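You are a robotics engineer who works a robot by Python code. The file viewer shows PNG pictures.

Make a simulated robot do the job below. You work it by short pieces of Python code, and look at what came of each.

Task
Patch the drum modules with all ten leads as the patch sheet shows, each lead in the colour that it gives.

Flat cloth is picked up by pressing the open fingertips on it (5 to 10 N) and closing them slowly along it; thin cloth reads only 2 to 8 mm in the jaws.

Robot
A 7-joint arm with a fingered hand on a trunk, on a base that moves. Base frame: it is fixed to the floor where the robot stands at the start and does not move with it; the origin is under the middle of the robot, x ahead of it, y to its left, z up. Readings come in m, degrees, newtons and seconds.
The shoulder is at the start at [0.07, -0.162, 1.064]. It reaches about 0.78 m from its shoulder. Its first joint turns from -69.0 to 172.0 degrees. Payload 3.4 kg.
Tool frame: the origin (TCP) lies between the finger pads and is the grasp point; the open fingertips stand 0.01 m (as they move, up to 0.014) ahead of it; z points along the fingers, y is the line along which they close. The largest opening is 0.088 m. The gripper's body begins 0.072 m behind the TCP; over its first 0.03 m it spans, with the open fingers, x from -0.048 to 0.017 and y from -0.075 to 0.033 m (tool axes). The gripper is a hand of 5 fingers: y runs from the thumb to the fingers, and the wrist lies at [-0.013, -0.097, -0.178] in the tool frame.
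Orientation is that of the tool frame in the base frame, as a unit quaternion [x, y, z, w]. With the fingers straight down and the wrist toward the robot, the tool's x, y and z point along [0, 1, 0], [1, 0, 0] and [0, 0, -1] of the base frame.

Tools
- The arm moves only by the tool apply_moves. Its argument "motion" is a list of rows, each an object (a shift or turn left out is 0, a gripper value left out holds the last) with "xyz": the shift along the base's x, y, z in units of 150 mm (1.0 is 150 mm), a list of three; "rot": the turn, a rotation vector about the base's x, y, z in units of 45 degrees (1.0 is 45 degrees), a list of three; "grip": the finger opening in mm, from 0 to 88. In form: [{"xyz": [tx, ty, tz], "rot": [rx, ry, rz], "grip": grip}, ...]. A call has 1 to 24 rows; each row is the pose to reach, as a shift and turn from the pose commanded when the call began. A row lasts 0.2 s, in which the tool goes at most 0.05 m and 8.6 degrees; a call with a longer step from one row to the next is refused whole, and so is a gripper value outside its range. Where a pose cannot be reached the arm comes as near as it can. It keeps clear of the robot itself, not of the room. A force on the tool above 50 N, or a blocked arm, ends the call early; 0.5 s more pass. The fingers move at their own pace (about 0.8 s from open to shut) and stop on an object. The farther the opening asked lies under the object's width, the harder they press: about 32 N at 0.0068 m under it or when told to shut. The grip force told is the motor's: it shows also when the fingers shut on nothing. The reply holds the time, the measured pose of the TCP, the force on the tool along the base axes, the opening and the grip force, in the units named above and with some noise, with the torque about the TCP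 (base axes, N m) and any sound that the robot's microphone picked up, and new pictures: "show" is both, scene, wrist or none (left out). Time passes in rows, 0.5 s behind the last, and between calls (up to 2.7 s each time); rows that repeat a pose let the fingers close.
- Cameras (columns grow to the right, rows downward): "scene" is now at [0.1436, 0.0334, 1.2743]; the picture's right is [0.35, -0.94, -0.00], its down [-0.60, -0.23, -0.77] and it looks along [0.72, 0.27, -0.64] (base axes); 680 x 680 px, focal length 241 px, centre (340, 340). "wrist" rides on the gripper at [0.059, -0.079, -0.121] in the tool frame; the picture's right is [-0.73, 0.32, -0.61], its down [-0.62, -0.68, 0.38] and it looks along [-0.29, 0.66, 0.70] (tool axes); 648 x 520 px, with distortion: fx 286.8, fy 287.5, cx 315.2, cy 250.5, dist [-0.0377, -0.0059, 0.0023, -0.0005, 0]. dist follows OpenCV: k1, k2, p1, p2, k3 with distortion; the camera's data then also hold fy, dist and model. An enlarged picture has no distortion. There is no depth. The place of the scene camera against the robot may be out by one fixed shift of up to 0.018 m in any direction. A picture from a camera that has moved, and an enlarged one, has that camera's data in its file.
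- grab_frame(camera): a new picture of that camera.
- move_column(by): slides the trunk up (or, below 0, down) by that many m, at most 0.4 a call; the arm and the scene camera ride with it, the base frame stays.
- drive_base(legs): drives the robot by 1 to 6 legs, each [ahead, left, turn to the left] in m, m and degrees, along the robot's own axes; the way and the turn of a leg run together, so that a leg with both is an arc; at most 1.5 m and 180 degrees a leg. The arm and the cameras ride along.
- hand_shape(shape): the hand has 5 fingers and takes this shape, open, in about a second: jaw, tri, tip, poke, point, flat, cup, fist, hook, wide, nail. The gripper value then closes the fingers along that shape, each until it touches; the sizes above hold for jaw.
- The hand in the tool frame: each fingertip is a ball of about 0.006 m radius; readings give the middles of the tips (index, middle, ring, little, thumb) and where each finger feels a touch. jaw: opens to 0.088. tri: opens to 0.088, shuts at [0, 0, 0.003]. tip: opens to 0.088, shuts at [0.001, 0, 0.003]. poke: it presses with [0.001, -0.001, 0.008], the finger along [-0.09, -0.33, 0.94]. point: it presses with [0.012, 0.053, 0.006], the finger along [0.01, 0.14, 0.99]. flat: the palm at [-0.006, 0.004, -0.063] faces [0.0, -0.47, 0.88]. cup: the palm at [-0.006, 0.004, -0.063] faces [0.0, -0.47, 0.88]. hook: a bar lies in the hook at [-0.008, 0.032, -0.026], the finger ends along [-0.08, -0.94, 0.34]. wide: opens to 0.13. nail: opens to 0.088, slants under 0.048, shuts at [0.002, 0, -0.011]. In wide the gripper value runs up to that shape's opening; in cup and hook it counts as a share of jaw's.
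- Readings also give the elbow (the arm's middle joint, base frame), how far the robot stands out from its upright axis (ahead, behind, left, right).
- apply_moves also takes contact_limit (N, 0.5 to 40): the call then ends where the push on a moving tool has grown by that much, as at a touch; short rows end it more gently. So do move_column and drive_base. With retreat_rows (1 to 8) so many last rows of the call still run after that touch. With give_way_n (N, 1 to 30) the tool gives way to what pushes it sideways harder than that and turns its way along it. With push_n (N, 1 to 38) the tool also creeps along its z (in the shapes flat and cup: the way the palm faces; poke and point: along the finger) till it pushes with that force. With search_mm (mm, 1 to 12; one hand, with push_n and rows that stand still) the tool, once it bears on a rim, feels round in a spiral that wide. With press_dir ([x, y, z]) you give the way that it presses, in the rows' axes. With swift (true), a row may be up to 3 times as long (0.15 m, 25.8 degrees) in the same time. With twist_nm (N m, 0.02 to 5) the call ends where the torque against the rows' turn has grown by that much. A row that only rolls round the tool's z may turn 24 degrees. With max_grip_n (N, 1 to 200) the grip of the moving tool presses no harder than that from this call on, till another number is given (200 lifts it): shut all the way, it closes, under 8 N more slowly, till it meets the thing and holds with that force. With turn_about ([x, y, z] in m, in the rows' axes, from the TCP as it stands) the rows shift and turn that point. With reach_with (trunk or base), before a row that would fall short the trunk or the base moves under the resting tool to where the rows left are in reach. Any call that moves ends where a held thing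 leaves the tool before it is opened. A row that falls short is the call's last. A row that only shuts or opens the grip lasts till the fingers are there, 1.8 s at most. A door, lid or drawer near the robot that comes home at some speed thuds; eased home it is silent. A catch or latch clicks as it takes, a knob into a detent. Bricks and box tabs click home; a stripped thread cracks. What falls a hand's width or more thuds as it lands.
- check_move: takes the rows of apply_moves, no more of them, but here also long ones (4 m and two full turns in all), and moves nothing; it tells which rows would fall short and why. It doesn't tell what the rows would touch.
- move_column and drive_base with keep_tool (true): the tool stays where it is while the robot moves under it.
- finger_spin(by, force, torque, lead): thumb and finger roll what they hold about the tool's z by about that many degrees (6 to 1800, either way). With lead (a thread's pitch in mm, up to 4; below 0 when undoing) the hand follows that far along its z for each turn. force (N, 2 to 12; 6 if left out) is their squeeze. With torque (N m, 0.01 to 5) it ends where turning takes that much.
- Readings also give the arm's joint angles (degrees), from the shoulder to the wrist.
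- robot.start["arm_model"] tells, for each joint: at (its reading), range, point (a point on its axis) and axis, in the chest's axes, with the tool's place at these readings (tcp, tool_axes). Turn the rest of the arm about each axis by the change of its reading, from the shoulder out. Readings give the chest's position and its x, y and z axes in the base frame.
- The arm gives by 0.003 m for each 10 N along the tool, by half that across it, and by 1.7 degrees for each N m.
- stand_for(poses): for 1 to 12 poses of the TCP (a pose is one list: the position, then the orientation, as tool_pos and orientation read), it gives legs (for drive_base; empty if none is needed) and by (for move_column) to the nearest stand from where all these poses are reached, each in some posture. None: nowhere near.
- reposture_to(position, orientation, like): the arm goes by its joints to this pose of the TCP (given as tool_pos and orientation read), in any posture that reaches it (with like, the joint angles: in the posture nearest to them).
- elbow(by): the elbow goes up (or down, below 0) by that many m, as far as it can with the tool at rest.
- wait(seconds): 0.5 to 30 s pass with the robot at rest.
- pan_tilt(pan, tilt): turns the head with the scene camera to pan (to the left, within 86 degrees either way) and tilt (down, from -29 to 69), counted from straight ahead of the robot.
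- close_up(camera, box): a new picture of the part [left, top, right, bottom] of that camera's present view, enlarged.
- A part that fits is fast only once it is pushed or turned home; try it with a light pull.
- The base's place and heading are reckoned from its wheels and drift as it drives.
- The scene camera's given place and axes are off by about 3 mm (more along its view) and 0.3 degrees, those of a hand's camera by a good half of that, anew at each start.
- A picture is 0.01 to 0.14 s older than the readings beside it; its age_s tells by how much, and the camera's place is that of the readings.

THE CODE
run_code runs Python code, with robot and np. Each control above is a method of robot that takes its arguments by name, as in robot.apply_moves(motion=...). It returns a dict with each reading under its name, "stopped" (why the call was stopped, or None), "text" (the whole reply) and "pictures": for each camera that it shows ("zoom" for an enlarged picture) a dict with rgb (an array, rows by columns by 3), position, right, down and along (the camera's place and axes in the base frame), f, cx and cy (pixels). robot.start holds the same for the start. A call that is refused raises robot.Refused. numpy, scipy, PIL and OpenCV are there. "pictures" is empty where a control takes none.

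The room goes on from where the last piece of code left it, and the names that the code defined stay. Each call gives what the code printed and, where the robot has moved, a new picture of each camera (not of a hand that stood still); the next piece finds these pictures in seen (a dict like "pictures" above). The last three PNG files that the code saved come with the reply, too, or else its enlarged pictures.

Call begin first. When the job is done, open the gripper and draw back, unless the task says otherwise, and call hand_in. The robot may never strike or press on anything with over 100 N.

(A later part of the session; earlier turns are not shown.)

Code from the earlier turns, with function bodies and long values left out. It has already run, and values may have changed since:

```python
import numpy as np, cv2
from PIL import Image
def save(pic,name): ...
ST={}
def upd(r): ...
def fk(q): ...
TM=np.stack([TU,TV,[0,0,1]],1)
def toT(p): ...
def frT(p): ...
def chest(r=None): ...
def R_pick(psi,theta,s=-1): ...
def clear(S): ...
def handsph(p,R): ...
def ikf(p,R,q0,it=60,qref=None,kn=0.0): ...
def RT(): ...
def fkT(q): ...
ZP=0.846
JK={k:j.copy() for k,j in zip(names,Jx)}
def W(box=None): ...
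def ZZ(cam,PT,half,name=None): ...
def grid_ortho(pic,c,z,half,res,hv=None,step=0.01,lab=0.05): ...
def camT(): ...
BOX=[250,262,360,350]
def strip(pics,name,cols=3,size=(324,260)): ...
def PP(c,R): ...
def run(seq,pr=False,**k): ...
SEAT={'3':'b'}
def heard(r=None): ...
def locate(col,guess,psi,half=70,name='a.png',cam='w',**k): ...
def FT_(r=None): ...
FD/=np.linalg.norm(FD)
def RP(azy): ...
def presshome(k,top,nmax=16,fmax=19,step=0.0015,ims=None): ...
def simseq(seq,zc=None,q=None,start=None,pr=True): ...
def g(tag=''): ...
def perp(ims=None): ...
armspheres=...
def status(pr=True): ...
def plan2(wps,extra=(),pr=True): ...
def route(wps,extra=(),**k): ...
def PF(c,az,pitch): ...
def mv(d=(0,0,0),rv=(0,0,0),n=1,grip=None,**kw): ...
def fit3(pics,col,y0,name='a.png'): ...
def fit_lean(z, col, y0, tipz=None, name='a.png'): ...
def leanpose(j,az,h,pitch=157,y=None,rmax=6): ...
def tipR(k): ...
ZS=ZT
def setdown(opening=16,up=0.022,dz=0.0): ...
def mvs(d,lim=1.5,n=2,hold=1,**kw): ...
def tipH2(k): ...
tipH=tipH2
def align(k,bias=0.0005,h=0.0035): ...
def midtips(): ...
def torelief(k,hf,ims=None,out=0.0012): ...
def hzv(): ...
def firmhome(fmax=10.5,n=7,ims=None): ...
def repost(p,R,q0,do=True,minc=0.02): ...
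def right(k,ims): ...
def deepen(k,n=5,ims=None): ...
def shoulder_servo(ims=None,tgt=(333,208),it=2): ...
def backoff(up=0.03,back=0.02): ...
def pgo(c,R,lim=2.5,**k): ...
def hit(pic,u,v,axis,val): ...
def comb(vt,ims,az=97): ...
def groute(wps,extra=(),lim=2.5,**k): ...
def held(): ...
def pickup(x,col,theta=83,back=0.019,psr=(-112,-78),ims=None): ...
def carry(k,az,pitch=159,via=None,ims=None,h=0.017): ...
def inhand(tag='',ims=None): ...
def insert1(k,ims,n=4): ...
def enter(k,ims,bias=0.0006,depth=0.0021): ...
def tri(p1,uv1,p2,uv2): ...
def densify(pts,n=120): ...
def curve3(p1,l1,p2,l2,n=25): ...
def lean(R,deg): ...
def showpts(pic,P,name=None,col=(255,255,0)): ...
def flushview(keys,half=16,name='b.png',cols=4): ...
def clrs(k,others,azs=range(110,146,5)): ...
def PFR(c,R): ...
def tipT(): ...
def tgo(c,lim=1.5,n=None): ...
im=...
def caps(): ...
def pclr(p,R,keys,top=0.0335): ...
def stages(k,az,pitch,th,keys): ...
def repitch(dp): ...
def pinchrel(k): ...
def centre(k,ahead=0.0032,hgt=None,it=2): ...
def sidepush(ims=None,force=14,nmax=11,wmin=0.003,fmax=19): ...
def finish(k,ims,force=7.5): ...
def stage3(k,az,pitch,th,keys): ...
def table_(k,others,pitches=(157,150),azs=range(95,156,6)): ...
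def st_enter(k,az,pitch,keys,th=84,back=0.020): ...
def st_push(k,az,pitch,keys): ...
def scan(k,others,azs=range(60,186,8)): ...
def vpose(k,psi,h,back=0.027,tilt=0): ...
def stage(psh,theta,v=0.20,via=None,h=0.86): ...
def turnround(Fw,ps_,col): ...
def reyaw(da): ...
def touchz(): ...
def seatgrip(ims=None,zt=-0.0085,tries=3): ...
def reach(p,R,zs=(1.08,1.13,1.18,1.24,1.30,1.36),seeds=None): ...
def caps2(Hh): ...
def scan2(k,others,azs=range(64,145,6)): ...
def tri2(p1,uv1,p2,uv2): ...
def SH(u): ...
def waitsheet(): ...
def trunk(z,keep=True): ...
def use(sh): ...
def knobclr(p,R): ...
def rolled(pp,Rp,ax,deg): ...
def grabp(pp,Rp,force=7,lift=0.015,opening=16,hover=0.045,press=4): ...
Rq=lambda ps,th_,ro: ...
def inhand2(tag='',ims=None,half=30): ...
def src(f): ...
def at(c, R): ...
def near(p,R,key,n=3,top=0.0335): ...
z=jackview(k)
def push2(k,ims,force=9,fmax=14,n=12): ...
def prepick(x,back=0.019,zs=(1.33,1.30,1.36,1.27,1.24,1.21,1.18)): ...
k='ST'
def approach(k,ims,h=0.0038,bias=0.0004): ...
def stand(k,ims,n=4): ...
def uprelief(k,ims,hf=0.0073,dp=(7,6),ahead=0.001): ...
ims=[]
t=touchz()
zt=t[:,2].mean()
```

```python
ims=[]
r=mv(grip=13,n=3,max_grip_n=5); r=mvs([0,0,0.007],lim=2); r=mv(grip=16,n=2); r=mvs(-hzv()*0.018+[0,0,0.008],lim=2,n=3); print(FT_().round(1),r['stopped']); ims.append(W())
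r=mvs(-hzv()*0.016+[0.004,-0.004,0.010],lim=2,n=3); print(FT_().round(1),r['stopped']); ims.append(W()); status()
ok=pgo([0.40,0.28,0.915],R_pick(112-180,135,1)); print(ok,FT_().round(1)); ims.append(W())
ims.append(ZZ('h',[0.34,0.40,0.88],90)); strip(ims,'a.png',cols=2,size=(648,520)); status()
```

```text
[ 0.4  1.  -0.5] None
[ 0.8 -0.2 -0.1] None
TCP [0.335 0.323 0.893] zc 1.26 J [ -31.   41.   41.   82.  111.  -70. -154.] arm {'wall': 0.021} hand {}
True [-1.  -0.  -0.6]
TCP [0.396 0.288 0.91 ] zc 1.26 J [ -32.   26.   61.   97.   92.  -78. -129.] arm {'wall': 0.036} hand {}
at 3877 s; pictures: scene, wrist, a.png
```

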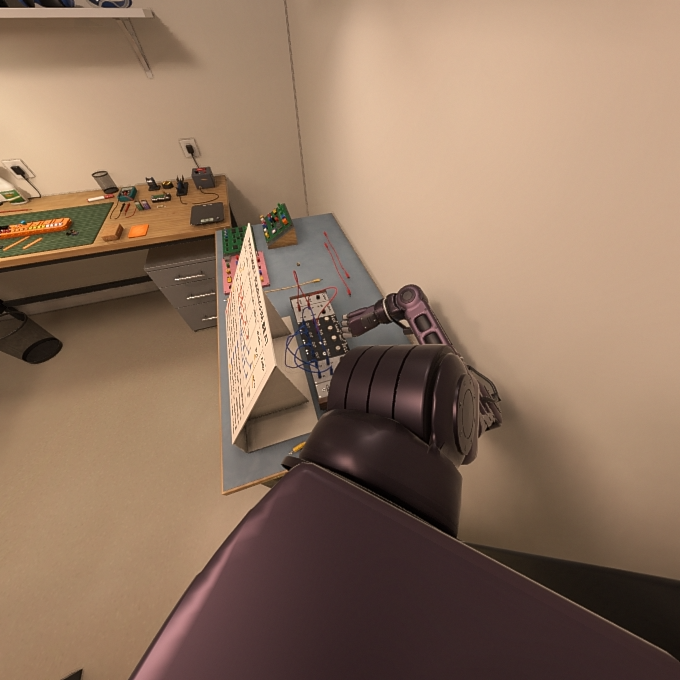

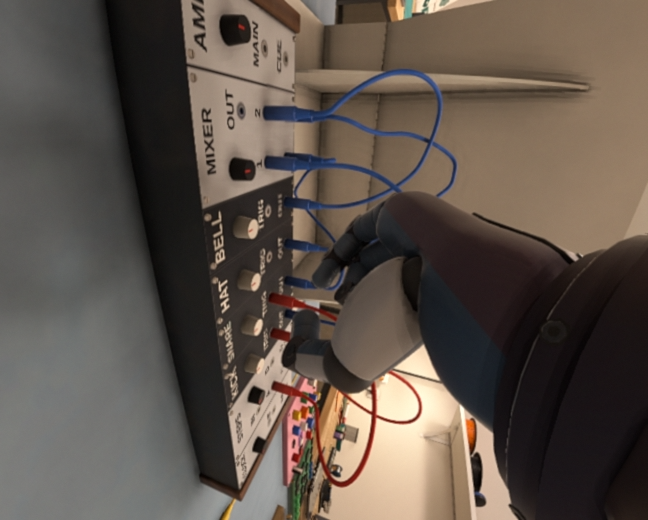

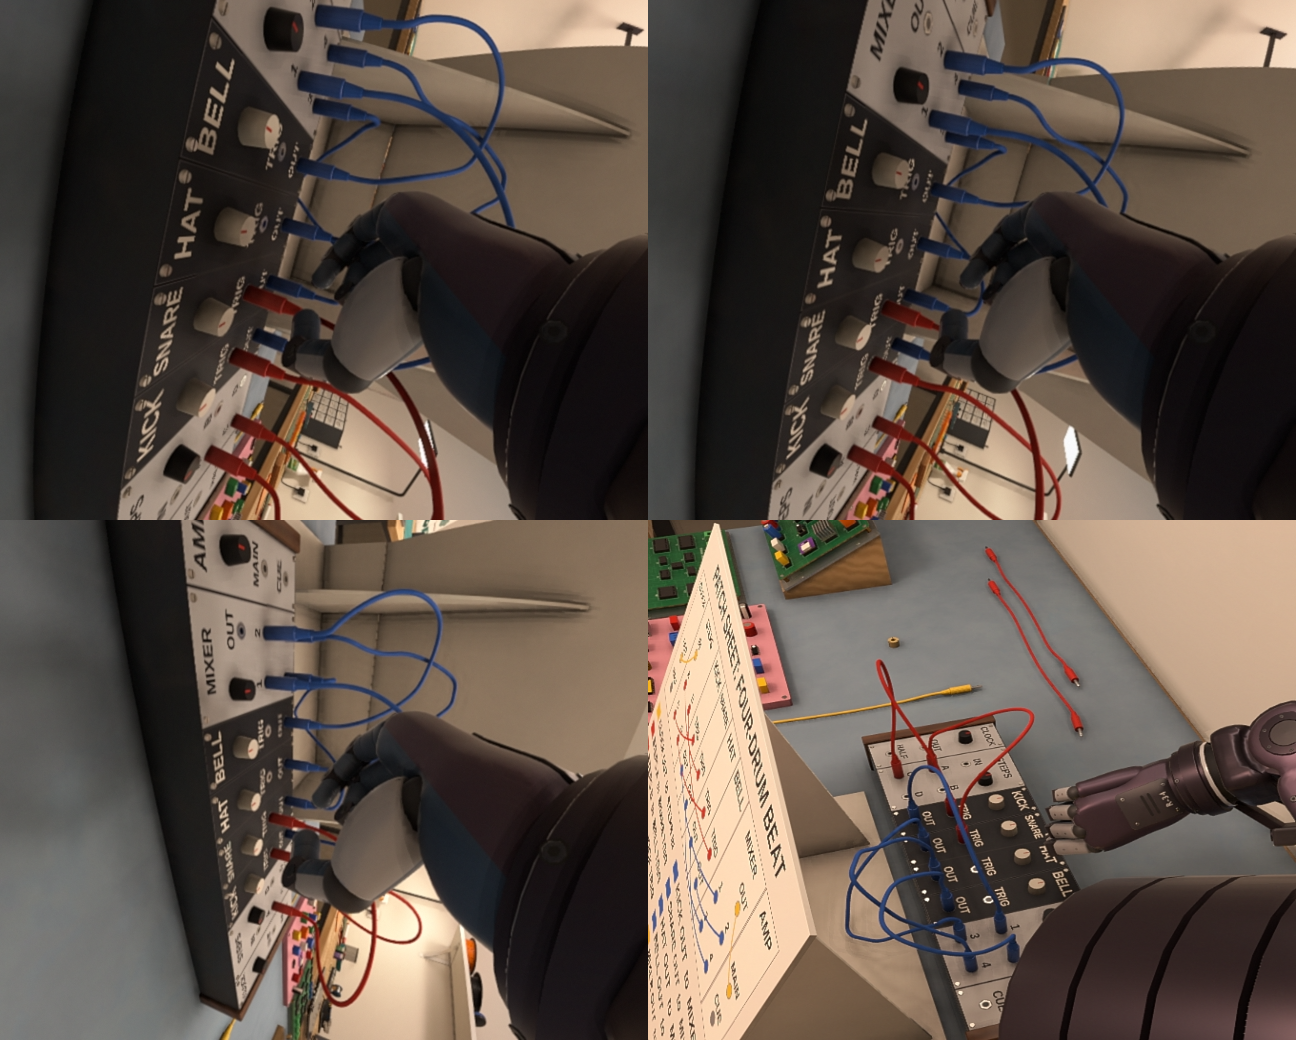

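```python
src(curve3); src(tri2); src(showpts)
h=ZZ('h',[0.36,0.42,0.90],60); w=ZZ('w',[0.36,0.42,0.90],200); save(h,'h.png'); save(w,'w.png')
```

```text
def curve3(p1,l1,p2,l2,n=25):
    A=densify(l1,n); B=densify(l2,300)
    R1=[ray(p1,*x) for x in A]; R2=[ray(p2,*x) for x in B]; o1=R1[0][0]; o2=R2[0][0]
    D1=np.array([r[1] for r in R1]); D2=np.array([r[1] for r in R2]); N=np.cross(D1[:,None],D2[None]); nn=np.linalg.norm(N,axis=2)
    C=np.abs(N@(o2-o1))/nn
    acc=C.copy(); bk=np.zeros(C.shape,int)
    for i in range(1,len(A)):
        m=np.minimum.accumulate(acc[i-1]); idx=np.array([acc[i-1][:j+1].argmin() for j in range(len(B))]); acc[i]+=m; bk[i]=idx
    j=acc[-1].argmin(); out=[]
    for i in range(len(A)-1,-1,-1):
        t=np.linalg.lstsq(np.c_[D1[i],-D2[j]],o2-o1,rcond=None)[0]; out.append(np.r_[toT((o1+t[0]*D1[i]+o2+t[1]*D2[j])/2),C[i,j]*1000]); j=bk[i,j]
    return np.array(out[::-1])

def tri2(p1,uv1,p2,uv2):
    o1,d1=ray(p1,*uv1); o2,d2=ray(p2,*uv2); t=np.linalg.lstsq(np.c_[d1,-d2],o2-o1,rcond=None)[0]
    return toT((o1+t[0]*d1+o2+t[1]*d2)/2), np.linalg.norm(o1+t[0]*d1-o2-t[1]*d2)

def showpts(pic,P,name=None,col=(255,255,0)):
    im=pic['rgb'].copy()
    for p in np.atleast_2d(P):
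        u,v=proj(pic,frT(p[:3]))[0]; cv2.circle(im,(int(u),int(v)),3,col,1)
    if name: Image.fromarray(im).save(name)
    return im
at 3877 s; pictures: h.png, w.png
```

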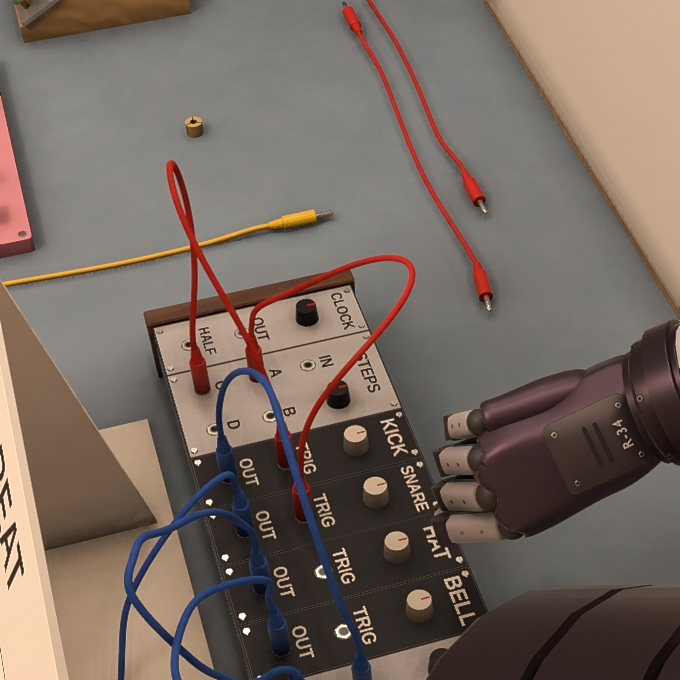

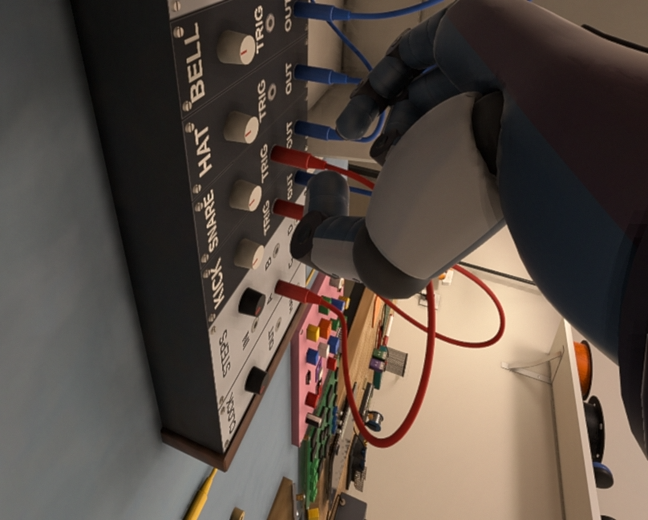

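```python
l1=[(253,343),(252,315),(268,297),(320,277),(370,260),(402,259),(412,272),(403,300),(365,345),(330,387),(308,425),(302,470)]
l2=[(322,301),(341,314),(345,340),(347,385),(358,422),(378,442),(400,433),(421,390),(431,330),(430,285)]
Cv=curve3(w,l2,h,l1,n=14); print(Cv.round(3))
```

```text
[[0.314 0.459 0.88  0.033]
 [0.319 0.46  0.897 0.318]
 [0.333 0.464 0.904 0.096]
 [0.351 0.461 0.91  0.276]
 [0.367 0.456 0.917 0.031]
 [0.381 0.449 0.926 0.206]
 [0.393 0.437 0.938 0.16 ]
 [0.4   0.414 0.948 0.1  ]
 [0.397 0.4   0.953 0.223]
 [0.392 0.39  0.955 0.324]
 [0.386 0.382 0.955 0.134]
 [0.379 0.375 0.955 0.133]
 [0.371 0.369 0.953 0.023]
 [0.362 0.363 0.95  0.022]]
at 3877 s; pictures: none, as the robot has not moved
```

```python
mv(grip=3,n=3,max_grip_n=5); R_=R_pick(97-180,140,1); ims=[]
route([PP([0.445,0.36,0.915],R_),PP([0.447,0.455,0.915],R_)],extra=[PP([0.31,0.455,0.955],R_)]); ims.append(ZZ('h',[0.36,0.42,0.92],80))
for c in ([0.405,0.455,0.93],[0.365,0.455,0.947],[0.325,0.455,0.955]):
    ok=pgo(c,R_); print(ok,FT_().round(1)); ims.append(ZZ('h',[0.36,0.42,0.92],80))
    if not ok: break
strip(ims,'a.png',cols=2,size=(520,520))
```

```text
plan2 ['.', '.'] margin 0.025 t 5.6
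TCP [0.445 0.463 0.91 ] zc 1.26 J [  -2.   43.   61.   53.   78.  -75. -142.] arm {'wall': 0.025} hand {'wall': 0.013}
True [-0.1  0.3  0.4]
True [ 0.2 -0.2  0.7]
True [-0.5  0.8  0.3]
at 3903 s; pictures: scene, wrist, a.png
```

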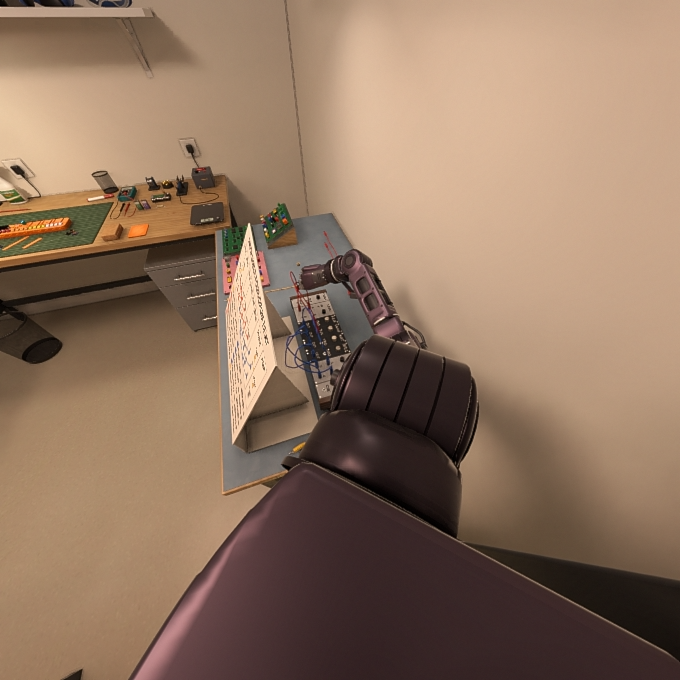

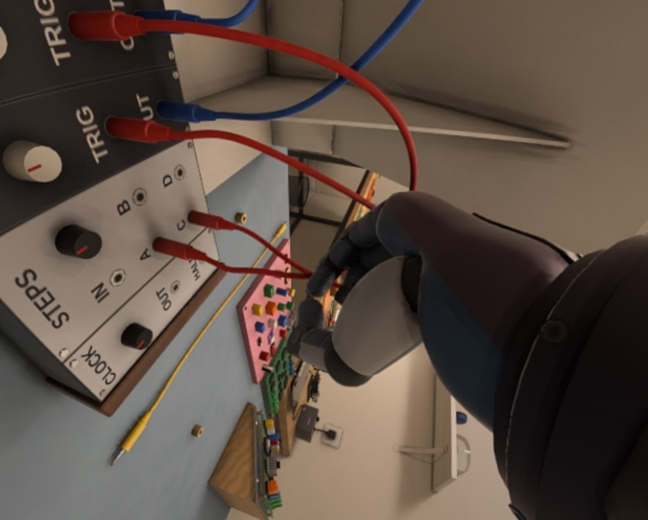

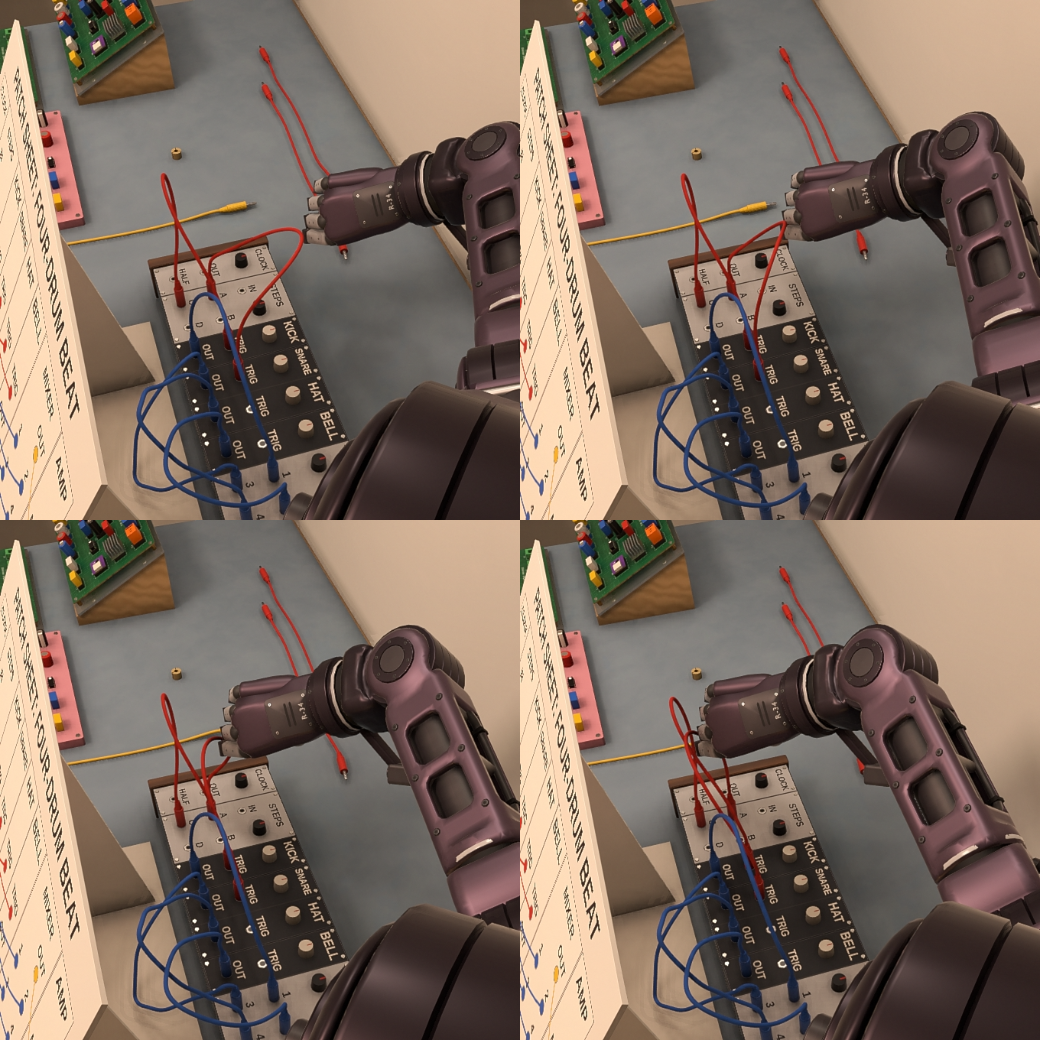

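```python
ims=[]
for c in ([0.295,0.455,0.95],[0.272,0.452,0.938]):
    ok=pgo(c,R_); print(ok,FT_().round(1)); ims.append(ZZ('h',[0.33,0.42,0.92],80))
    if not ok: break
upd(robot.wait(seconds=1.5))
for c in ([0.31,0.455,0.952],[0.39,0.445,0.945]):
    ok=pgo(c,R_); print(ok,FT_().round(1)); ims.append(ZZ('h',[0.33,0.42,0.92],80))
    if not ok: break
strip(ims,'a.png',cols=2,size=(520,520))
```

```text
True [ 0.3 -0.1 -0.2]
True [0.9 0.1 0.3]
True [-0.  -0.5 -0.4]
True [-0.4  0.1  0.3]
at 3915 s; pictures: scene, wrist, a.png
```

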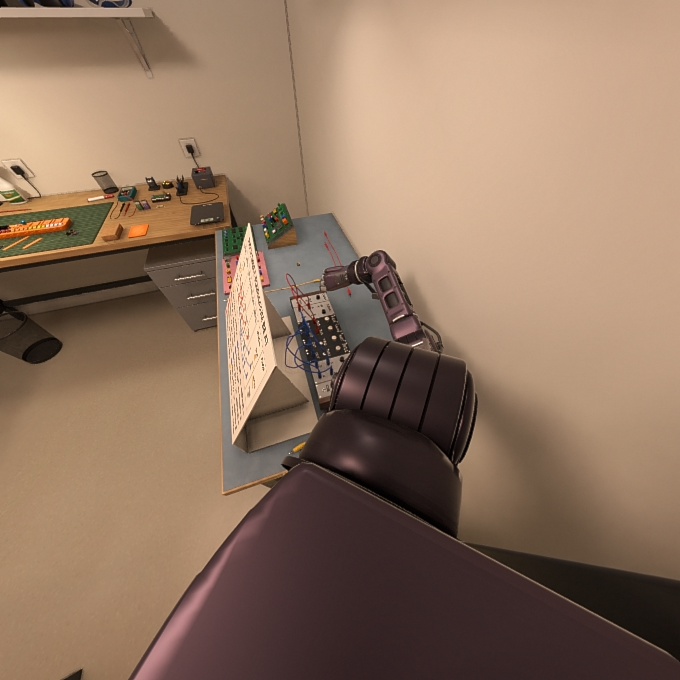

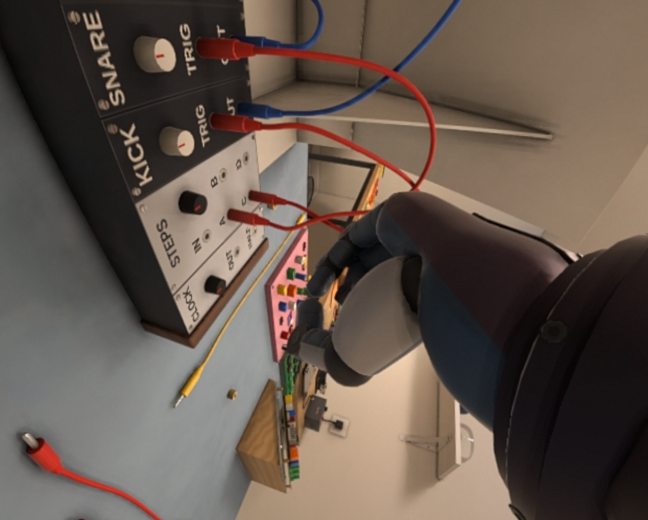

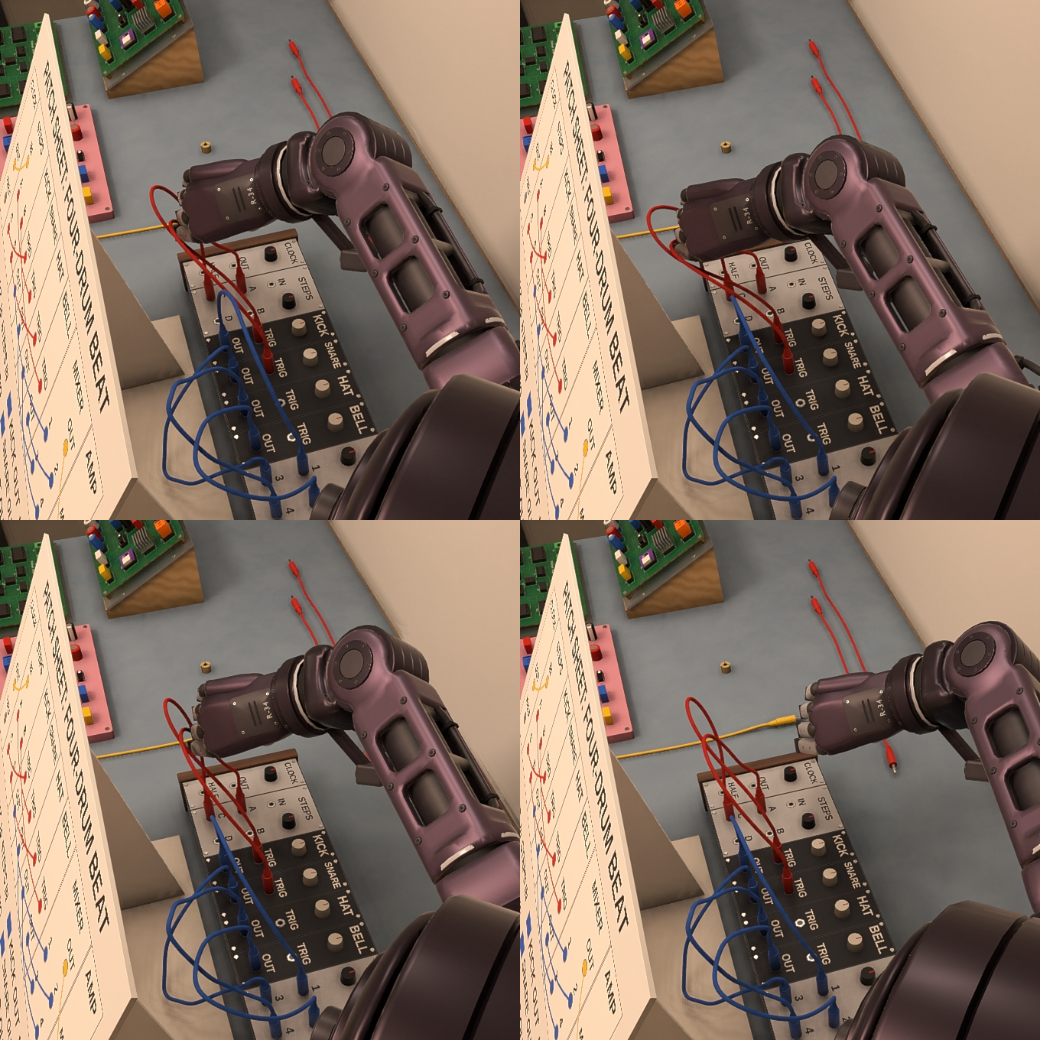

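```python
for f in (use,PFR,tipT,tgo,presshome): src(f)
print(PF if 'PF' in globals() else None, FD)
h=ZZ('h',[0.38,0.68,ZS],90); save(h,'h.png'); Image.fromarray(grid_ortho(h,[0.32,0.70],ZS+0.003,0.30,0.0007,hv=0.22)).save('o.png')
```

```text
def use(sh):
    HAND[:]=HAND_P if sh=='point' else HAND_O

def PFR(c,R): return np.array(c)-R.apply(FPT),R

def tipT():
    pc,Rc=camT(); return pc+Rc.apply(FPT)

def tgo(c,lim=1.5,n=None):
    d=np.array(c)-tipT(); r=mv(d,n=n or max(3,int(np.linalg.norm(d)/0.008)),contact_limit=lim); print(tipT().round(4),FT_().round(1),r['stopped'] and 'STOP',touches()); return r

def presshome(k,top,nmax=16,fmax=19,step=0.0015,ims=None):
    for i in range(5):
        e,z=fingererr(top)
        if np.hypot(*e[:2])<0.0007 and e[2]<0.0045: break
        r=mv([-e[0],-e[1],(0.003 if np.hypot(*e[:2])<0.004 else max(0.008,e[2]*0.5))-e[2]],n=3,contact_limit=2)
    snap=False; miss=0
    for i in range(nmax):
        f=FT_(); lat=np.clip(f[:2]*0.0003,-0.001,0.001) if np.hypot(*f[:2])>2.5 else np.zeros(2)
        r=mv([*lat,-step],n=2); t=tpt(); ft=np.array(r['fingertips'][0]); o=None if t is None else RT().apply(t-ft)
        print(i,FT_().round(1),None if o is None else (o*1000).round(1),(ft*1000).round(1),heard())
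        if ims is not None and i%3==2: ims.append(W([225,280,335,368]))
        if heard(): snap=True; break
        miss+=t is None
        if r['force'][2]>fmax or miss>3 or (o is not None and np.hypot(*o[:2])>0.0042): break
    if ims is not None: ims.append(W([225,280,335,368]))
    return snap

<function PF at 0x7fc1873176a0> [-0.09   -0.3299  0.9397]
at 3915 s; pictures: h.png, o.png
```

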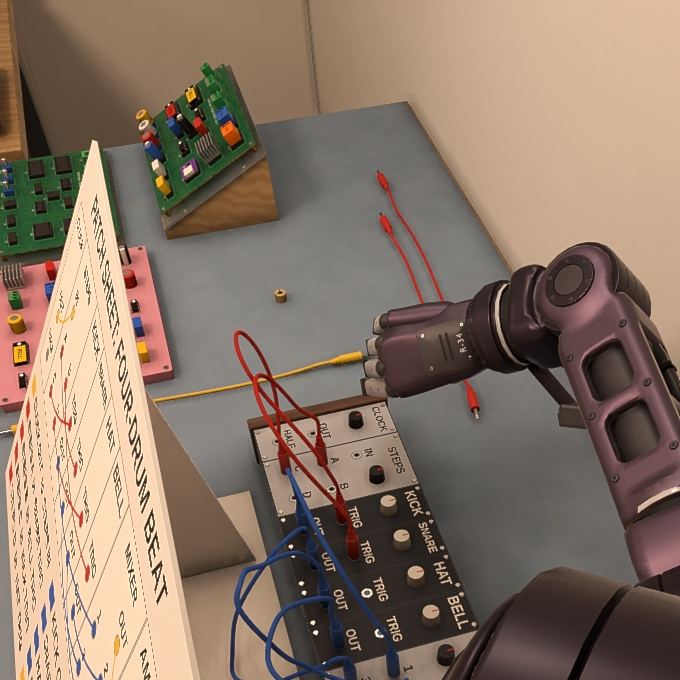

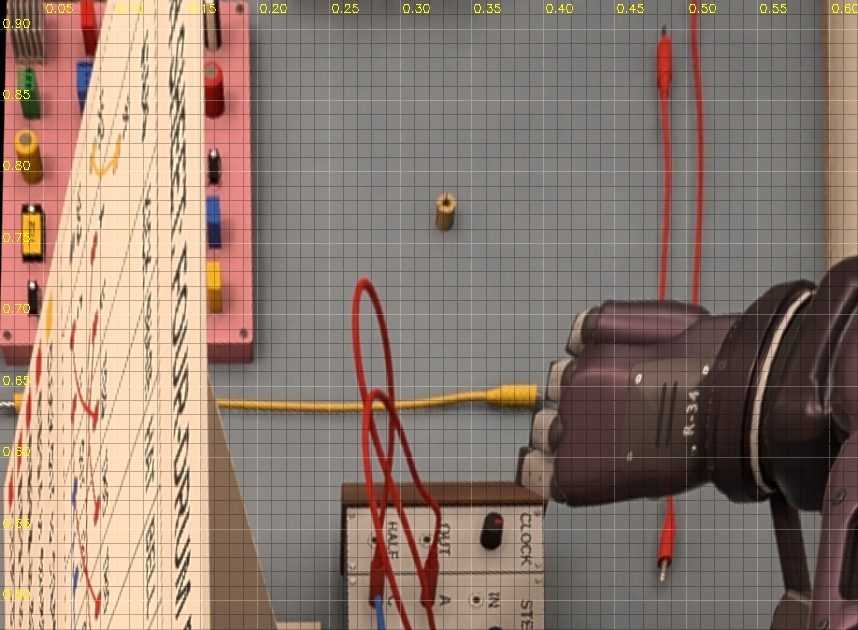

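```python
use('point'); sd3=[[20,60,20,40,50,-55,-30],[10,50,40,45,20,-50,0],[28,64,16,42,58,-63,-48]]
for psh in (-140,-160,180,160):
    for th_,ro in ((90,0),(90,15),(100,15),(100,25),(110,10),(90,30)):
        R=Rq(psh,th_,ro); p,R=PFR([0.378,0.657,0.807],R); rr=reach(p,R,zs=(1.03,1.08,1.13),seeds=sd3)
        if rr: print(psh,th_,ro,'finger',R.apply([0.01,0.14,0.99]).round(2),{a:round(b,3) for a,b in clear(handsph(p,R)).items() if b<0.03},rr)
use('nail')
```

```text
-160 100 15 finger [ 0.1   0.43 -0.9 ] {'table': 0.0, 'case': 0.01} [(1.03, 0.024, 32, -43), (1.08, 0.056, 11, -31)]
-160 100 25 finger [ 0.1   0.58 -0.81] {'table': -0.002, 'case': -0.019} [(1.03, -0.009, 44, -33), (1.08, 0.024, 32, -25)]
-160 110 10 finger [ 0.26  0.4  -0.88] {'table': 0.0, 'case': 0.014} [(1.03, 0.024, 36, -47), (1.08, 0.058, 26, -37)]
-160 90 30 finger [-0.06  0.61 -0.79] {'table': -0.005, 'case': -0.019} [(1.03, -0.005, 34, -32)]
180 90 15 finger [-0.01  0.39 -0.92] {'table': 0.0, 'case': 0.001} [(1.03, 0.005, 41, -47), (1.08, 0.047, 31, -38)]
180 100 15 finger [ 0.16  0.39 -0.91] {'table': 0.0, 'case': 0.003} [(1.03, 0.0, 45, -50), (1.08, 0.039, 36, -41), (1.13, 0.046, 13, -25)]
180 100 25 finger [ 0.16  0.54 -0.83] {'table': -0.002, 'case': -0.019} [(1.03, -0.035, 53, -41), (1.08, 0.004, 44, -32), (1.13, 0.026, 27, -19)]
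180 110 10 finger [ 0.33  0.3  -0.9 ] {'table': 0.0, 'case': 0.013} [(1.03, 0.02, 38, -55), (1.08, 0.048, 29, -46)]
180 90 30 finger [-0.01  0.62 -0.79] {'table': -0.006, 'case': -0.03} [(1.03, -0.044, 51, -32), (1.08, -0.004, 40, -22)]
160 90 15 finger [ 0.04  0.39 -0.92] {'table': 0.0, 'case': -0.0} [(1.03, -0.006, 45, -55), (1.08, 0.034, 37, -46), (1.13, 0.04, 11, -27)]
160 100 15 finger [ 0.2   0.33 -0.92] {'table': 0.0, 'case': 0.004} [(1.03, 0.009, 39, -58), (1.08, 0.042, 29, -48)]
160 100 25 finger [ 0.2   0.48 -0.85] {'table': -0.0, 'case': -0.018} [(1.03, -0.031, 49, -52), (1.08, 0.01, 40, -42), (1.13, 0.031, 17, -27)]
160 90 30 finger [ 0.04  0.61 -0.79] {'table': -0.006, 'case': -0.035} [(1.03, -0.059, 54, -40), (1.08, -0.015, 45, -30), (1.13, 0.006, 26, -14)]
at 3915 s; pictures: none, as the robot has not moved
```

```python
def armplug(p,R,z,seeds=sd3):
    C,c=chest(); c2=np.r_[c[:2],z]; best=None
    for q0 in seeds:
        q,e,ea=ikf(C.T@(np.array(frT(p))-c2),C.T@(TM@R.as_matrix()),q0,it=40)
        if e<0.001 and ea<0.7:
            S=armspheres(np.array([toT(x) for x in fk(q)[2]@C.T+c2])); m=min((np.sqrt(((S[:,:2]-JK[k])**2).sum(1)+(S[:,2]-np.clip(S[:,2],ZP,ZP+0.034))**2)-S[:,3]).min() for k in SEAT)
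            o=(round(m,3),round(min(clear(S).values()),3),int(q[3]))
            if best is None or o>best: best=o
    return best
for c in ([0.425,0.575],[0.435,0.58],[0.42,0.60],[0.435,0.60]):
    for psh,th_,ro in ((180,92,0),(180,100,4),(165,92,4),(-165,100,4)):
        p,R=PP([*c,0.806],Rq(psh,th_,ro)); print(c,psh,th_,ro,clear(handsph(p,R))['case'],round(knobclr(p,R),3),[armplug(p,R,z) for z in (1.05,1.08,1.12)])
use('point')
for c in ([0.352,0.641,0.809],[0.405,0.58,0.809]):
    for psh,th_,ro in ((-160,108,10),(-150,108,12),(-170,100,10)):
        p,R=PFR(c,Rq(psh,th_,ro)); print('pt',c,psh,th_,ro,clear(handsph(p,R))['case'],round(knobclr(p,R),3),[armplug(p,R,z) for z in (1.05,1.08,1.12)])
use('nail')
```

```text
[0.425, 0.575] 180 92 0 0.013 0.032 [(np.float64(0.061), 0.062, 20), None, None]
[0.425, 0.575] 180 100 4 0.007 0.019 [(np.float64(0.045), 0.037, 39), (np.float64(0.055), 0.06, 34), (np.float64(0.081), 0.058, 20)]
[0.425, 0.575] 165 92 4 0.007 0.028 [(np.float64(0.041), 0.036, 38), (np.float64(0.052), 0.059, 33), (np.float64(0.081), 0.057, 19)]
[0.425, 0.575] -165 100 4 0.013 0.028 [(np.float64(0.055), 0.045, 34), (np.float64(0.066), 0.069, 28), None]
[0.435, 0.58] 180 92 0 0.024 0.033 [None, None, None]
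[0.435, 0.58] 180 100 4 0.018 0.016 [(np.float64(0.049), 0.048, 32), (np.float64(0.063), 0.063, 26), None]
[0.435, 0.58] 165 92 4 0.018 0.027 [(np.float64(0.046), 0.048, 32), (np.float64(0.062), 0.062, 25), None]
[0.435, 0.58] -165 100 4 0.024 0.028 [(np.float64(0.059), 0.06, 26), (np.float64(0.087), 0.06, 10), None]
[0.42, 0.6] 180 92 0 0.028 0.033 [None, None, None]
[0.42, 0.6] 180 100 4 0.022 0.018 [None, None, None]
[0.42, 0.6] 165 92 4 0.021 0.036 [None, None, None]
[0.42, 0.6] -165 100 4 0.025 0.015 [None, None, None]
[0.435, 0.6] 180 92 0 0.037 0.035 [None, None, None]
[0.435, 0.6] 180 100 4 0.029 0.015 [None, None, None]
[0.435, 0.6] 165 92 4 0.029 0.033 [None, None, None]
[0.435, 0.6] -165 100 4 0.035 0.021 [None, None, None]
pt [0.352, 0.641, 0.809] -160 108 10 0.009 0.006 [(np.float64(0.031), 0.019, 47), (np.float64(0.038), 0.04, 43), (np.float64(0.053), 0.06, 34)]
pt [0.352, 0.641, 0.809] -150 108 12 0.008 0.01 [(np.float64(0.038), 0.023, 43), (np.float64(0.045), 0.044, 38), (np.float64(0.064), 0.06, 27)]
pt [0.352, 0.641, 0.809] -170 100 10 0.01 0.005 [(np.float64(0.026), 0.019, 46), (np.float64(0.034), 0.04, 42), (np.float64(0.053), 0.058, 33)]
pt [0.405, 0.58, 0.809] -160 108 10 0.007 0.004 [(np.float64(0.093), 0.038, 72), (np.float64(0.094), 0.046, 69), (np.float64(0.094), 0.06, 64)]
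pt [0.405, 0.58, 0.809] -150 108 12 0.007 0.02 [(np.float64(0.104), 0.042, 68), (np.float64(0.104), 0.051, 65), (np.float64(0.103), 0.063, 60)]
pt [0.405, 0.58, 0.809] -170 100 10 0.003 0.01 [(np.float64(0.087), 0.029, 71), (np.float64(0.087), 0.037, 69), (np.float64(0.088), 0.052, 64)]
at 3915 s; pictures: none, as the robot has not moved
```

```python
route([PP([0.43,0.46,0.93],R_pick(-115,112,1))]); upd(robot.hand_shape(shape='point')); use('point')
Rf=Rq(-152,106,11)
wps=[PFR([0.40,0.58,0.90],Rf),PFR([0.354,0.641,0.85],Rf)]
seq=plan2(wps,extra=[PFR([0.354,0.641,0.806],Rf)]); print(seq is not None and simseq(seq+[PFR([0.354,0.641,0.806],Rf)],pr=True))
```

```text
plan2 ['.'] margin 0.075 t 0.5
TCP [0.432 0.467 0.921] zc 1.26 J [ -4.  49.  46.  64.  63. -68. -78.] arm {} hand {}
plan2 ['.', ('z', 1.12), '.'] margin 0.05 t 6.8
[0.436 0.537 0.894] [ 14.  44.  41.  50.  35. -43. -46.] err 0.0000 arm {} hand {}
z 1.12 [ 14.  52.  42.  70.  32. -65. -34.] err 0.0000 {'case': 0.047}
[0.39  0.598 0.844] [ 43.  48.  36.  37.  18. -49. -48.] err 0.0000 arm {'case': 0.05} hand {}
[0.39  0.598 0.8  ] [ 46.  49.  36.  22.  21. -37. -55.] err 0.0000 arm {'sheet': 0.052} hand {'table': -0.001, 'case': 0.008}
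True
at 3921 s; pictures: scene, wrist
```

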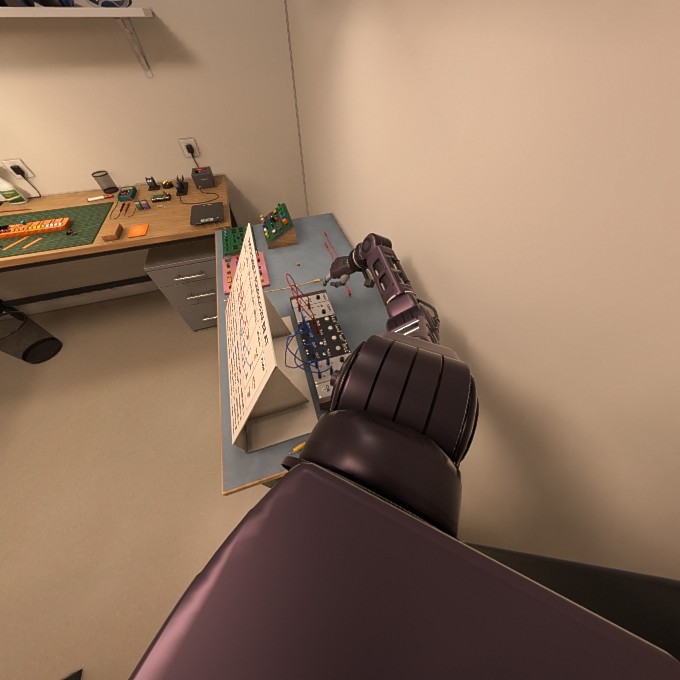

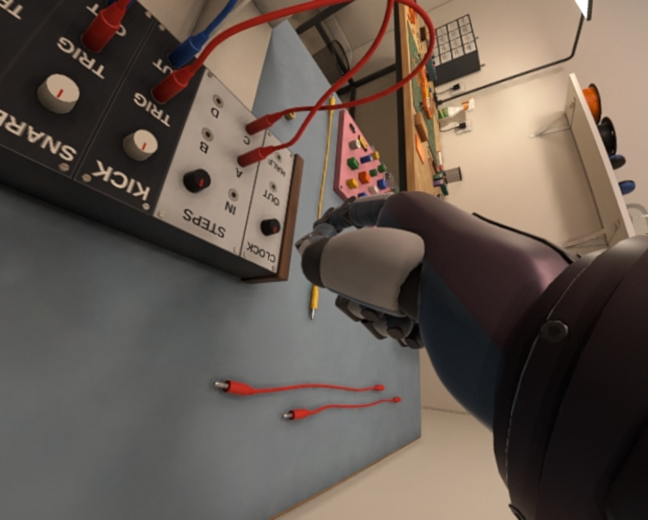

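```python
def liveclr():
    S=np.vstack([armspheres(fkT(ST['r']['joint angles'])),handsph(*camT())]); o={k:(np.sqrt(((S[:,:2]-JK[k])**2).sum(1)+(S[:,2]-np.clip(S[:,2],ZP,ZP+0.034))**2)-S[:,3]).min() for k in SEAT}
    k=min(o,key=o.get); return k,round(float(o[k]),3),toT(ST['r']['elbow']).round(3)
p,R=PFR([0.354,0.641,0.809],Rf); print((p+R.apply([0.059,-0.079,-0.121])).round(3))
S=handsph(p,R); print({k:round(float((np.sqrt(((S[:,:2]-JK[k])**2).sum(1)+(S[:,2]-np.clip(S[:,2],ZP,ZP+0.034))**2)-S[:,3]).min()),3) for k in ('A','C','KT')})
run(seq[:2]); print(liveclr()); run(seq[2:],contact_limit=3); print(liveclr(),FT_().round(1),tipT())
w=W(); save(w,'w.png'); save(ZZ('h',[0.35,0.45,0.9],110),'h.png')
```

```text
[0.347 0.469 0.88 ]
{'A': 0.013, 'C': 0.046, 'KT': 0.06}
TCP [0.436 0.539 0.897] zc 1.12 J [ 15.  51.  43.  70.  31. -67. -35.] arm {'case': 0.044} hand {}
Traceback (most recent call last):
  File "code546", line 6, in <module>
    run(seq[:2]); print(liveclr()); run(seq[2:],contact_limit=3); print(liveclr(),FT_().round(1),tipT())
                        ~~~~~~~^^
  File "code546", line 2, in liveclr
    S=np.vstack([armspheres(fkT(ST['r']['joint angles'])),handsph(*camT())]); o={k:(np.sqrt(((S[:,:2]-JK[k])**2).sum(1)+(S[:,2]-np.clip(S[:,2],ZP,ZP+0.034))**2)-S[:,3]).min() for k in SEAT}
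                 ~~~~~~~~~~^^^^^^^^^^^^^^^^^^^^^^^^^^^^^^
  File "code110", line 3, in armspheres
    for a,b,r0,r1 in ((pts[1],pts[3],.07,.068),(pts[3],pts[5],.068,.045)):
                              ~~~^^^
IndexError: tuple index out of range
at 3928 s; pictures: scene, wrist
```

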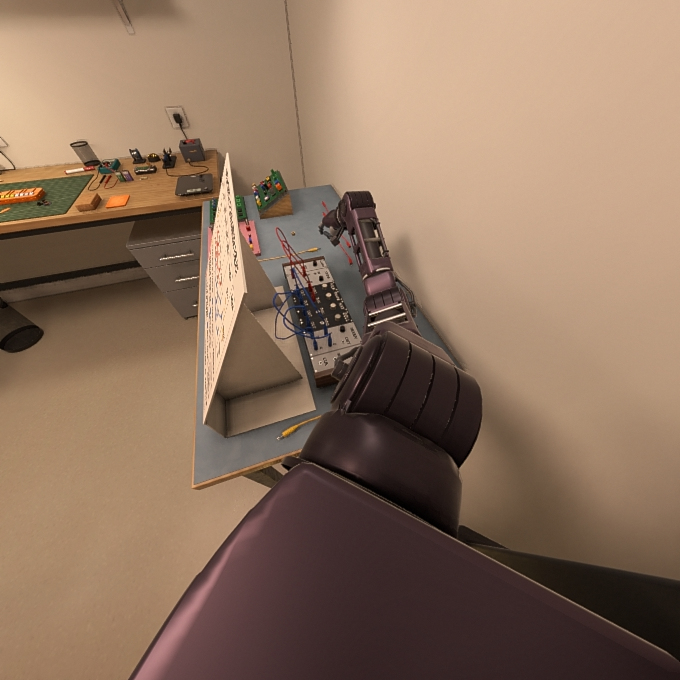

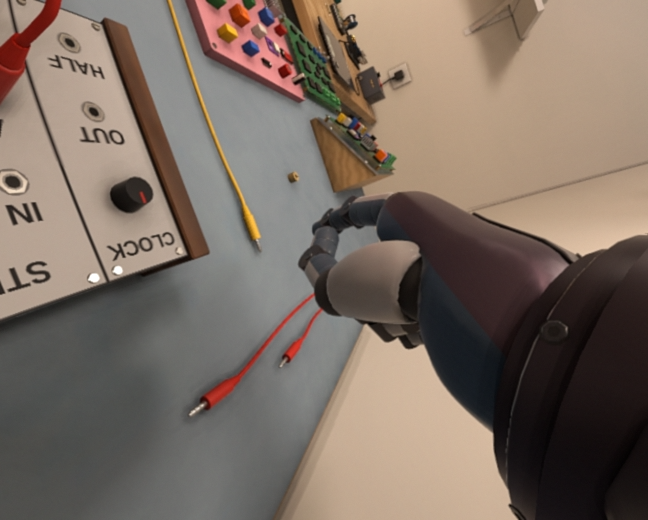

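```python
def liveclr():
    S=np.vstack([armspheres(fkT(ST['r']['joint angles'])[2]),handsph(*camT())]); o={k:(np.sqrt(((S[:,:2]-JK[k])**2).sum(1)+(S[:,2]-np.clip(S[:,2],ZP,ZP+0.034))**2)-S[:,3]).min() for k in SEAT}
    k=min(o,key=o.get); return k,round(float(o[k]),3),toT(ST['r']['elbow']).round(3)
def hplug(p,R):
    S=handsph(p,R); return min(float((np.sqrt(((S[:,:2]-JK[k])**2).sum(1)+(S[:,2]-np.clip(S[:,2],ZP,ZP+0.034))**2)-S[:,3]).min()) for k in SEAT)
x,qv=locate('y',[0.392,0.644],0,half=45)
c0=np.array([x[0]-0.040,x[1],0.809]); c1=np.array([0.412,0.575,0.809])
for psh in (-130,-140,-150,-165):
    for th_,ro in ((100,6),(108,4),(108,8),(116,2),(116,6),(124,0)):
        R=Rq(psh,th_,ro); cs=[PFR(c0+(c1-c0)*t,R) for t in np.linspace(0,1,5)]
        a=armplug(*cs[0],1.09)
        if a: print(psh,th_,ro,'case',min(clear(handsph(*c))['case'] for c in cs),'tab',clear(handsph(*cs[0]))['table'],'knob',round(min(knobclr(*c) for c in cs),3),'plug',round(min(hplug(*c) for c in cs),3),a)
```

```text
plug [0.3947 0.6434 1.3562] fit 0.89 175
-140 116 6 case 0.005 tab 0.002 knob 0.011 plug 0.034 (np.float64(0.069), 0.057, 18)
-140 124 0 case 0.003 tab 0.002 knob 0.009 plug 0.025 (np.float64(0.064), 0.057, 24)
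-150 108 8 case -0.001 tab 0.002 knob 0.009 plug 0.018 (np.float64(0.062), 0.059, 24)
-150 116 2 case -0.003 tab 0.002 knob 0.008 plug 0.01 (np.float64(0.063), 0.055, 24)
-150 116 6 case -0.006 tab 0.002 knob -0.004 plug 0.004 (np.float64(0.05), 0.062, 35)
-150 124 0 case -0.005 tab 0.002 knob -0.003 plug -0.004 (np.float64(0.051), 0.058, 33)
-165 100 6 case -0.007 tab 0.002 knob 0.02 plug 0.016 (np.float64(0.061), 0.056, 24)
-165 108 4 case -0.005 tab 0.002 knob 0.014 plug 0.005 (np.float64(0.053), 0.055, 30)
-165 108 8 case -0.011 tab 0.002 knob 0.002 plug -0.005 (np.float64(0.041), 0.055, 38)
-165 116 2 case -0.005 tab 0.002 knob 0.009 plug -0.002 (np.float64(0.047), 0.052, 32)
-165 116 6 case -0.01 tab 0.002 knob 0.001 plug -0.01 (np.float64(0.035), 0.054, 39)
-165 124 0 case -0.009 tab 0.002 knob 0.005 plug -0.002 (np.float64(0.042), 0.048, 32)
at 3928 s; pictures: a.png
```

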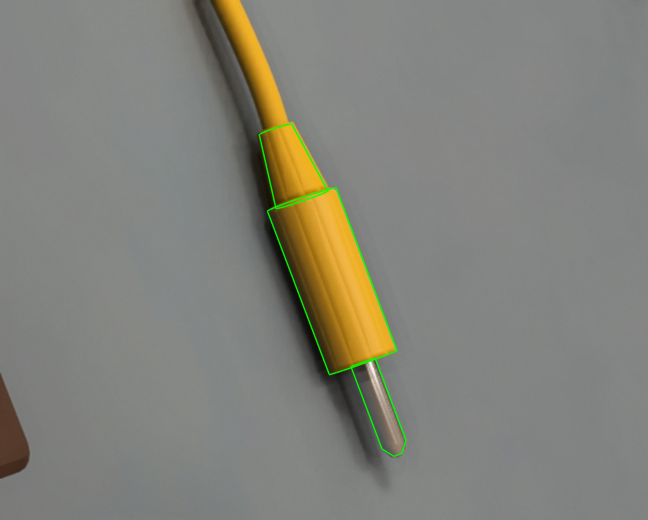

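```python
for mid,end in (([0.405,0.622],[0.42,0.575]),([0.41,0.625],[0.428,0.57])):
  path=[c0,np.r_[mid,0.809],np.r_[end,0.809]]
  for psh,th_,ro in ((-150,108,8),(-145,112,7),(-155,104,8),(-150,104,10)):
    R=Rq(psh,th_,ro); cs=[PFR(a+(b-a)*t,R) for a,b in zip(path,path[1:]) for t in np.linspace(0,1,4)]
    print(mid,psh,th_,ro,'case',min(clear(handsph(*c))['case'] for c in cs),'knob',round(min(knobclr(*c) for c in cs),3),'plug',round(min(hplug(*c) for c in cs),3),armplug(*cs[0],1.08),armplug(*cs[3],1.08))
```

```text
[0.405, 0.622] -150 108 8 case 0.011 knob 0.017 plug 0.018 (np.float64(0.055), 0.061, 27) (np.float64(0.072), 0.056, 38)
[0.405, 0.622] -145 112 7 case 0.013 knob 0.016 plug 0.025 (np.float64(0.057), 0.061, 25) (np.float64(0.073), 0.059, 37)
[0.405, 0.622] -155 104 8 case 0.009 knob 0.021 plug 0.014 (np.float64(0.056), 0.06, 26) (np.float64(0.071), 0.057, 38)
[0.405, 0.622] -150 104 10 case 0.011 knob 0.017 plug 0.024 (np.float64(0.06), 0.06, 22) (np.float64(0.072), 0.059, 34)
[0.41, 0.625] -150 108 8 case 0.012 knob 0.017 plug 0.018 (np.float64(0.055), 0.061, 27) (np.float64(0.072), 0.061, 34)
[0.41, 0.625] -145 112 7 case 0.014 knob 0.016 plug 0.025 (np.float64(0.057), 0.061, 25) (np.float64(0.074), 0.064, 33)
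[0.41, 0.625] -155 104 8 case 0.012 knob 0.021 plug 0.014 (np.float64(0.056), 0.06, 26) (np.float64(0.072), 0.062, 34)
[0.41, 0.625] -150 104 10 case 0.013 knob 0.017 plug 0.024 (np.float64(0.06), 0.06, 22) (np.float64(0.074), 0.066, 30)
at 3928 s; pictures: none, as the robot has not moved
```

```python
Rf=Rq(-149,108,8.5); ct=np.array([x[0]-0.041,x[1]-0.0002,0.809])
s=[('z',1.08),PFR(ct+[0.01,-0.005,0.04],Rf),PFR(ct+[0,0,0.014],Rf)]; print(simseq(s+[PFR(ct-[0,0,0.004],Rf)],pr=True))
run(s[:1]); run(s[1:],contact_limit=3); print(liveclr(),FT_().round(1),tipT())
z=ZZ('w',ct-[0,0,0.005],50); im=showpts(z,[tipT(),np.r_[tipT()[:2],ZS+0.003],np.r_[ct[:2],ZS+0.003]]); Image.fromarray(im).save('a.png'); save(ZZ('h',[0.35,0.45,0.9],110),'h.png')
```

```text
z 1.08 [ 18.  55.  41.  71.  31. -71. -33.] err 0.0000 {'case': 0.028}
[0.402 0.597 0.846] [ 43.  56.  20.  39.  31. -54. -44.] err 0.0000 arm {'case': 0.032} hand {}
[0.392 0.602 0.82 ] [ 46.  54.  18.  31.  30. -48. -46.] err 0.0000 arm {'sheet': 0.059} hand {'table': 0.016, 'case': 0.022}
[0.392 0.602 0.802] [ 47.  53.  18.  27.  31. -44. -49.] err 0.0000 arm {'sheet': 0.057} hand {'table': -0.002, 'case': 0.014}
False
z 1.08 [ 18.  55.  41.  71.  31. -71. -33.] err 0.0000 {'case': 0.028}
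Traceback (most recent call last):
  File "code549", line 3, in <module>
    run(s[:1]); run(s[1:],contact_limit=3); print(liveclr(),FT_().round(1),tipT())
    ~~~^^^^^^^
  File "code112", line 24, in run
    if not simseq(seq,pr=pr): raise RuntimeError('path check failed')
                              ^^^^^^^^^^^^^^^^^^^^^^^^^^^^^^^^^^^^^^^
RuntimeError: path check failed
at 3928 s; pictures: none, as the robot has not moved
```

```python
s=[PFR(ct+[0.02,-0.012,0.05],Rf),('z',1.09),PFR(ct+[0,0,0.014],Rf)]; print(simseq(s+[PFR(ct-[0,0,0.004],Rf)],pr=True))
run(s[:1],contact_limit=3); print(liveclr()); run(s[1:2]); run(s[2:],contact_limit=3); print(liveclr(),FT_().round(1),tipT())
z=ZZ('w',ct-[0,0,0.005],50); im=showpts(z,[tipT(),np.r_[tipT()[:2],ZS+0.003],np.r_[ct[:2],ZS+0.003]]); Image.fromarray(im).save('a.png'); save(ZZ('h',[0.35,0.45,0.9],110),'h.png')
```

```text
[0.412 0.59  0.856] [ 38.  54.  25.  39.  32. -51. -46.] err 0.0000 arm {'case': 0.057} hand {}
z 1.09 [ 38.  56.  24.  43.  31. -56. -44.] err 0.0000 {}
[0.392 0.602 0.82 ] [ 48.  51.  28.  29.  22. -47. -51.] err 0.0000 arm {'sheet': 0.058} hand {'table': 0.016, 'case': 0.022}
[0.392 0.602 0.802] [ 50.  51.  28.  23.  23. -42. -54.] err 0.0000 arm {'sheet': 0.054} hand {'table': -0.002, 'case': 0.014}
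True
TCP [0.412 0.59  0.858] zc 1.12 J [ 36.  54.  26.  41.  31. -52. -46.] arm {} hand {}
('A', 0.064, array([0.391, 0.199, 0.998]))
TCP [0.412 0.589 0.858] zc 1.09 J [ 37.  55.  26.  44.  31. -56. -43.] arm {} hand {}
TCP [0.392 0.602 0.819] zc 1.09 J [ 46.  53.  21.  30.  29. -46. -49.] arm {} hand {'table': 0.015}
('A', 0.026, array([0.372, 0.211, 0.986])) [0.  0.1 0.4] [0.3536 0.6453 0.8233]
at 3937 s; pictures: scene, wrist, a.png, h.png
```

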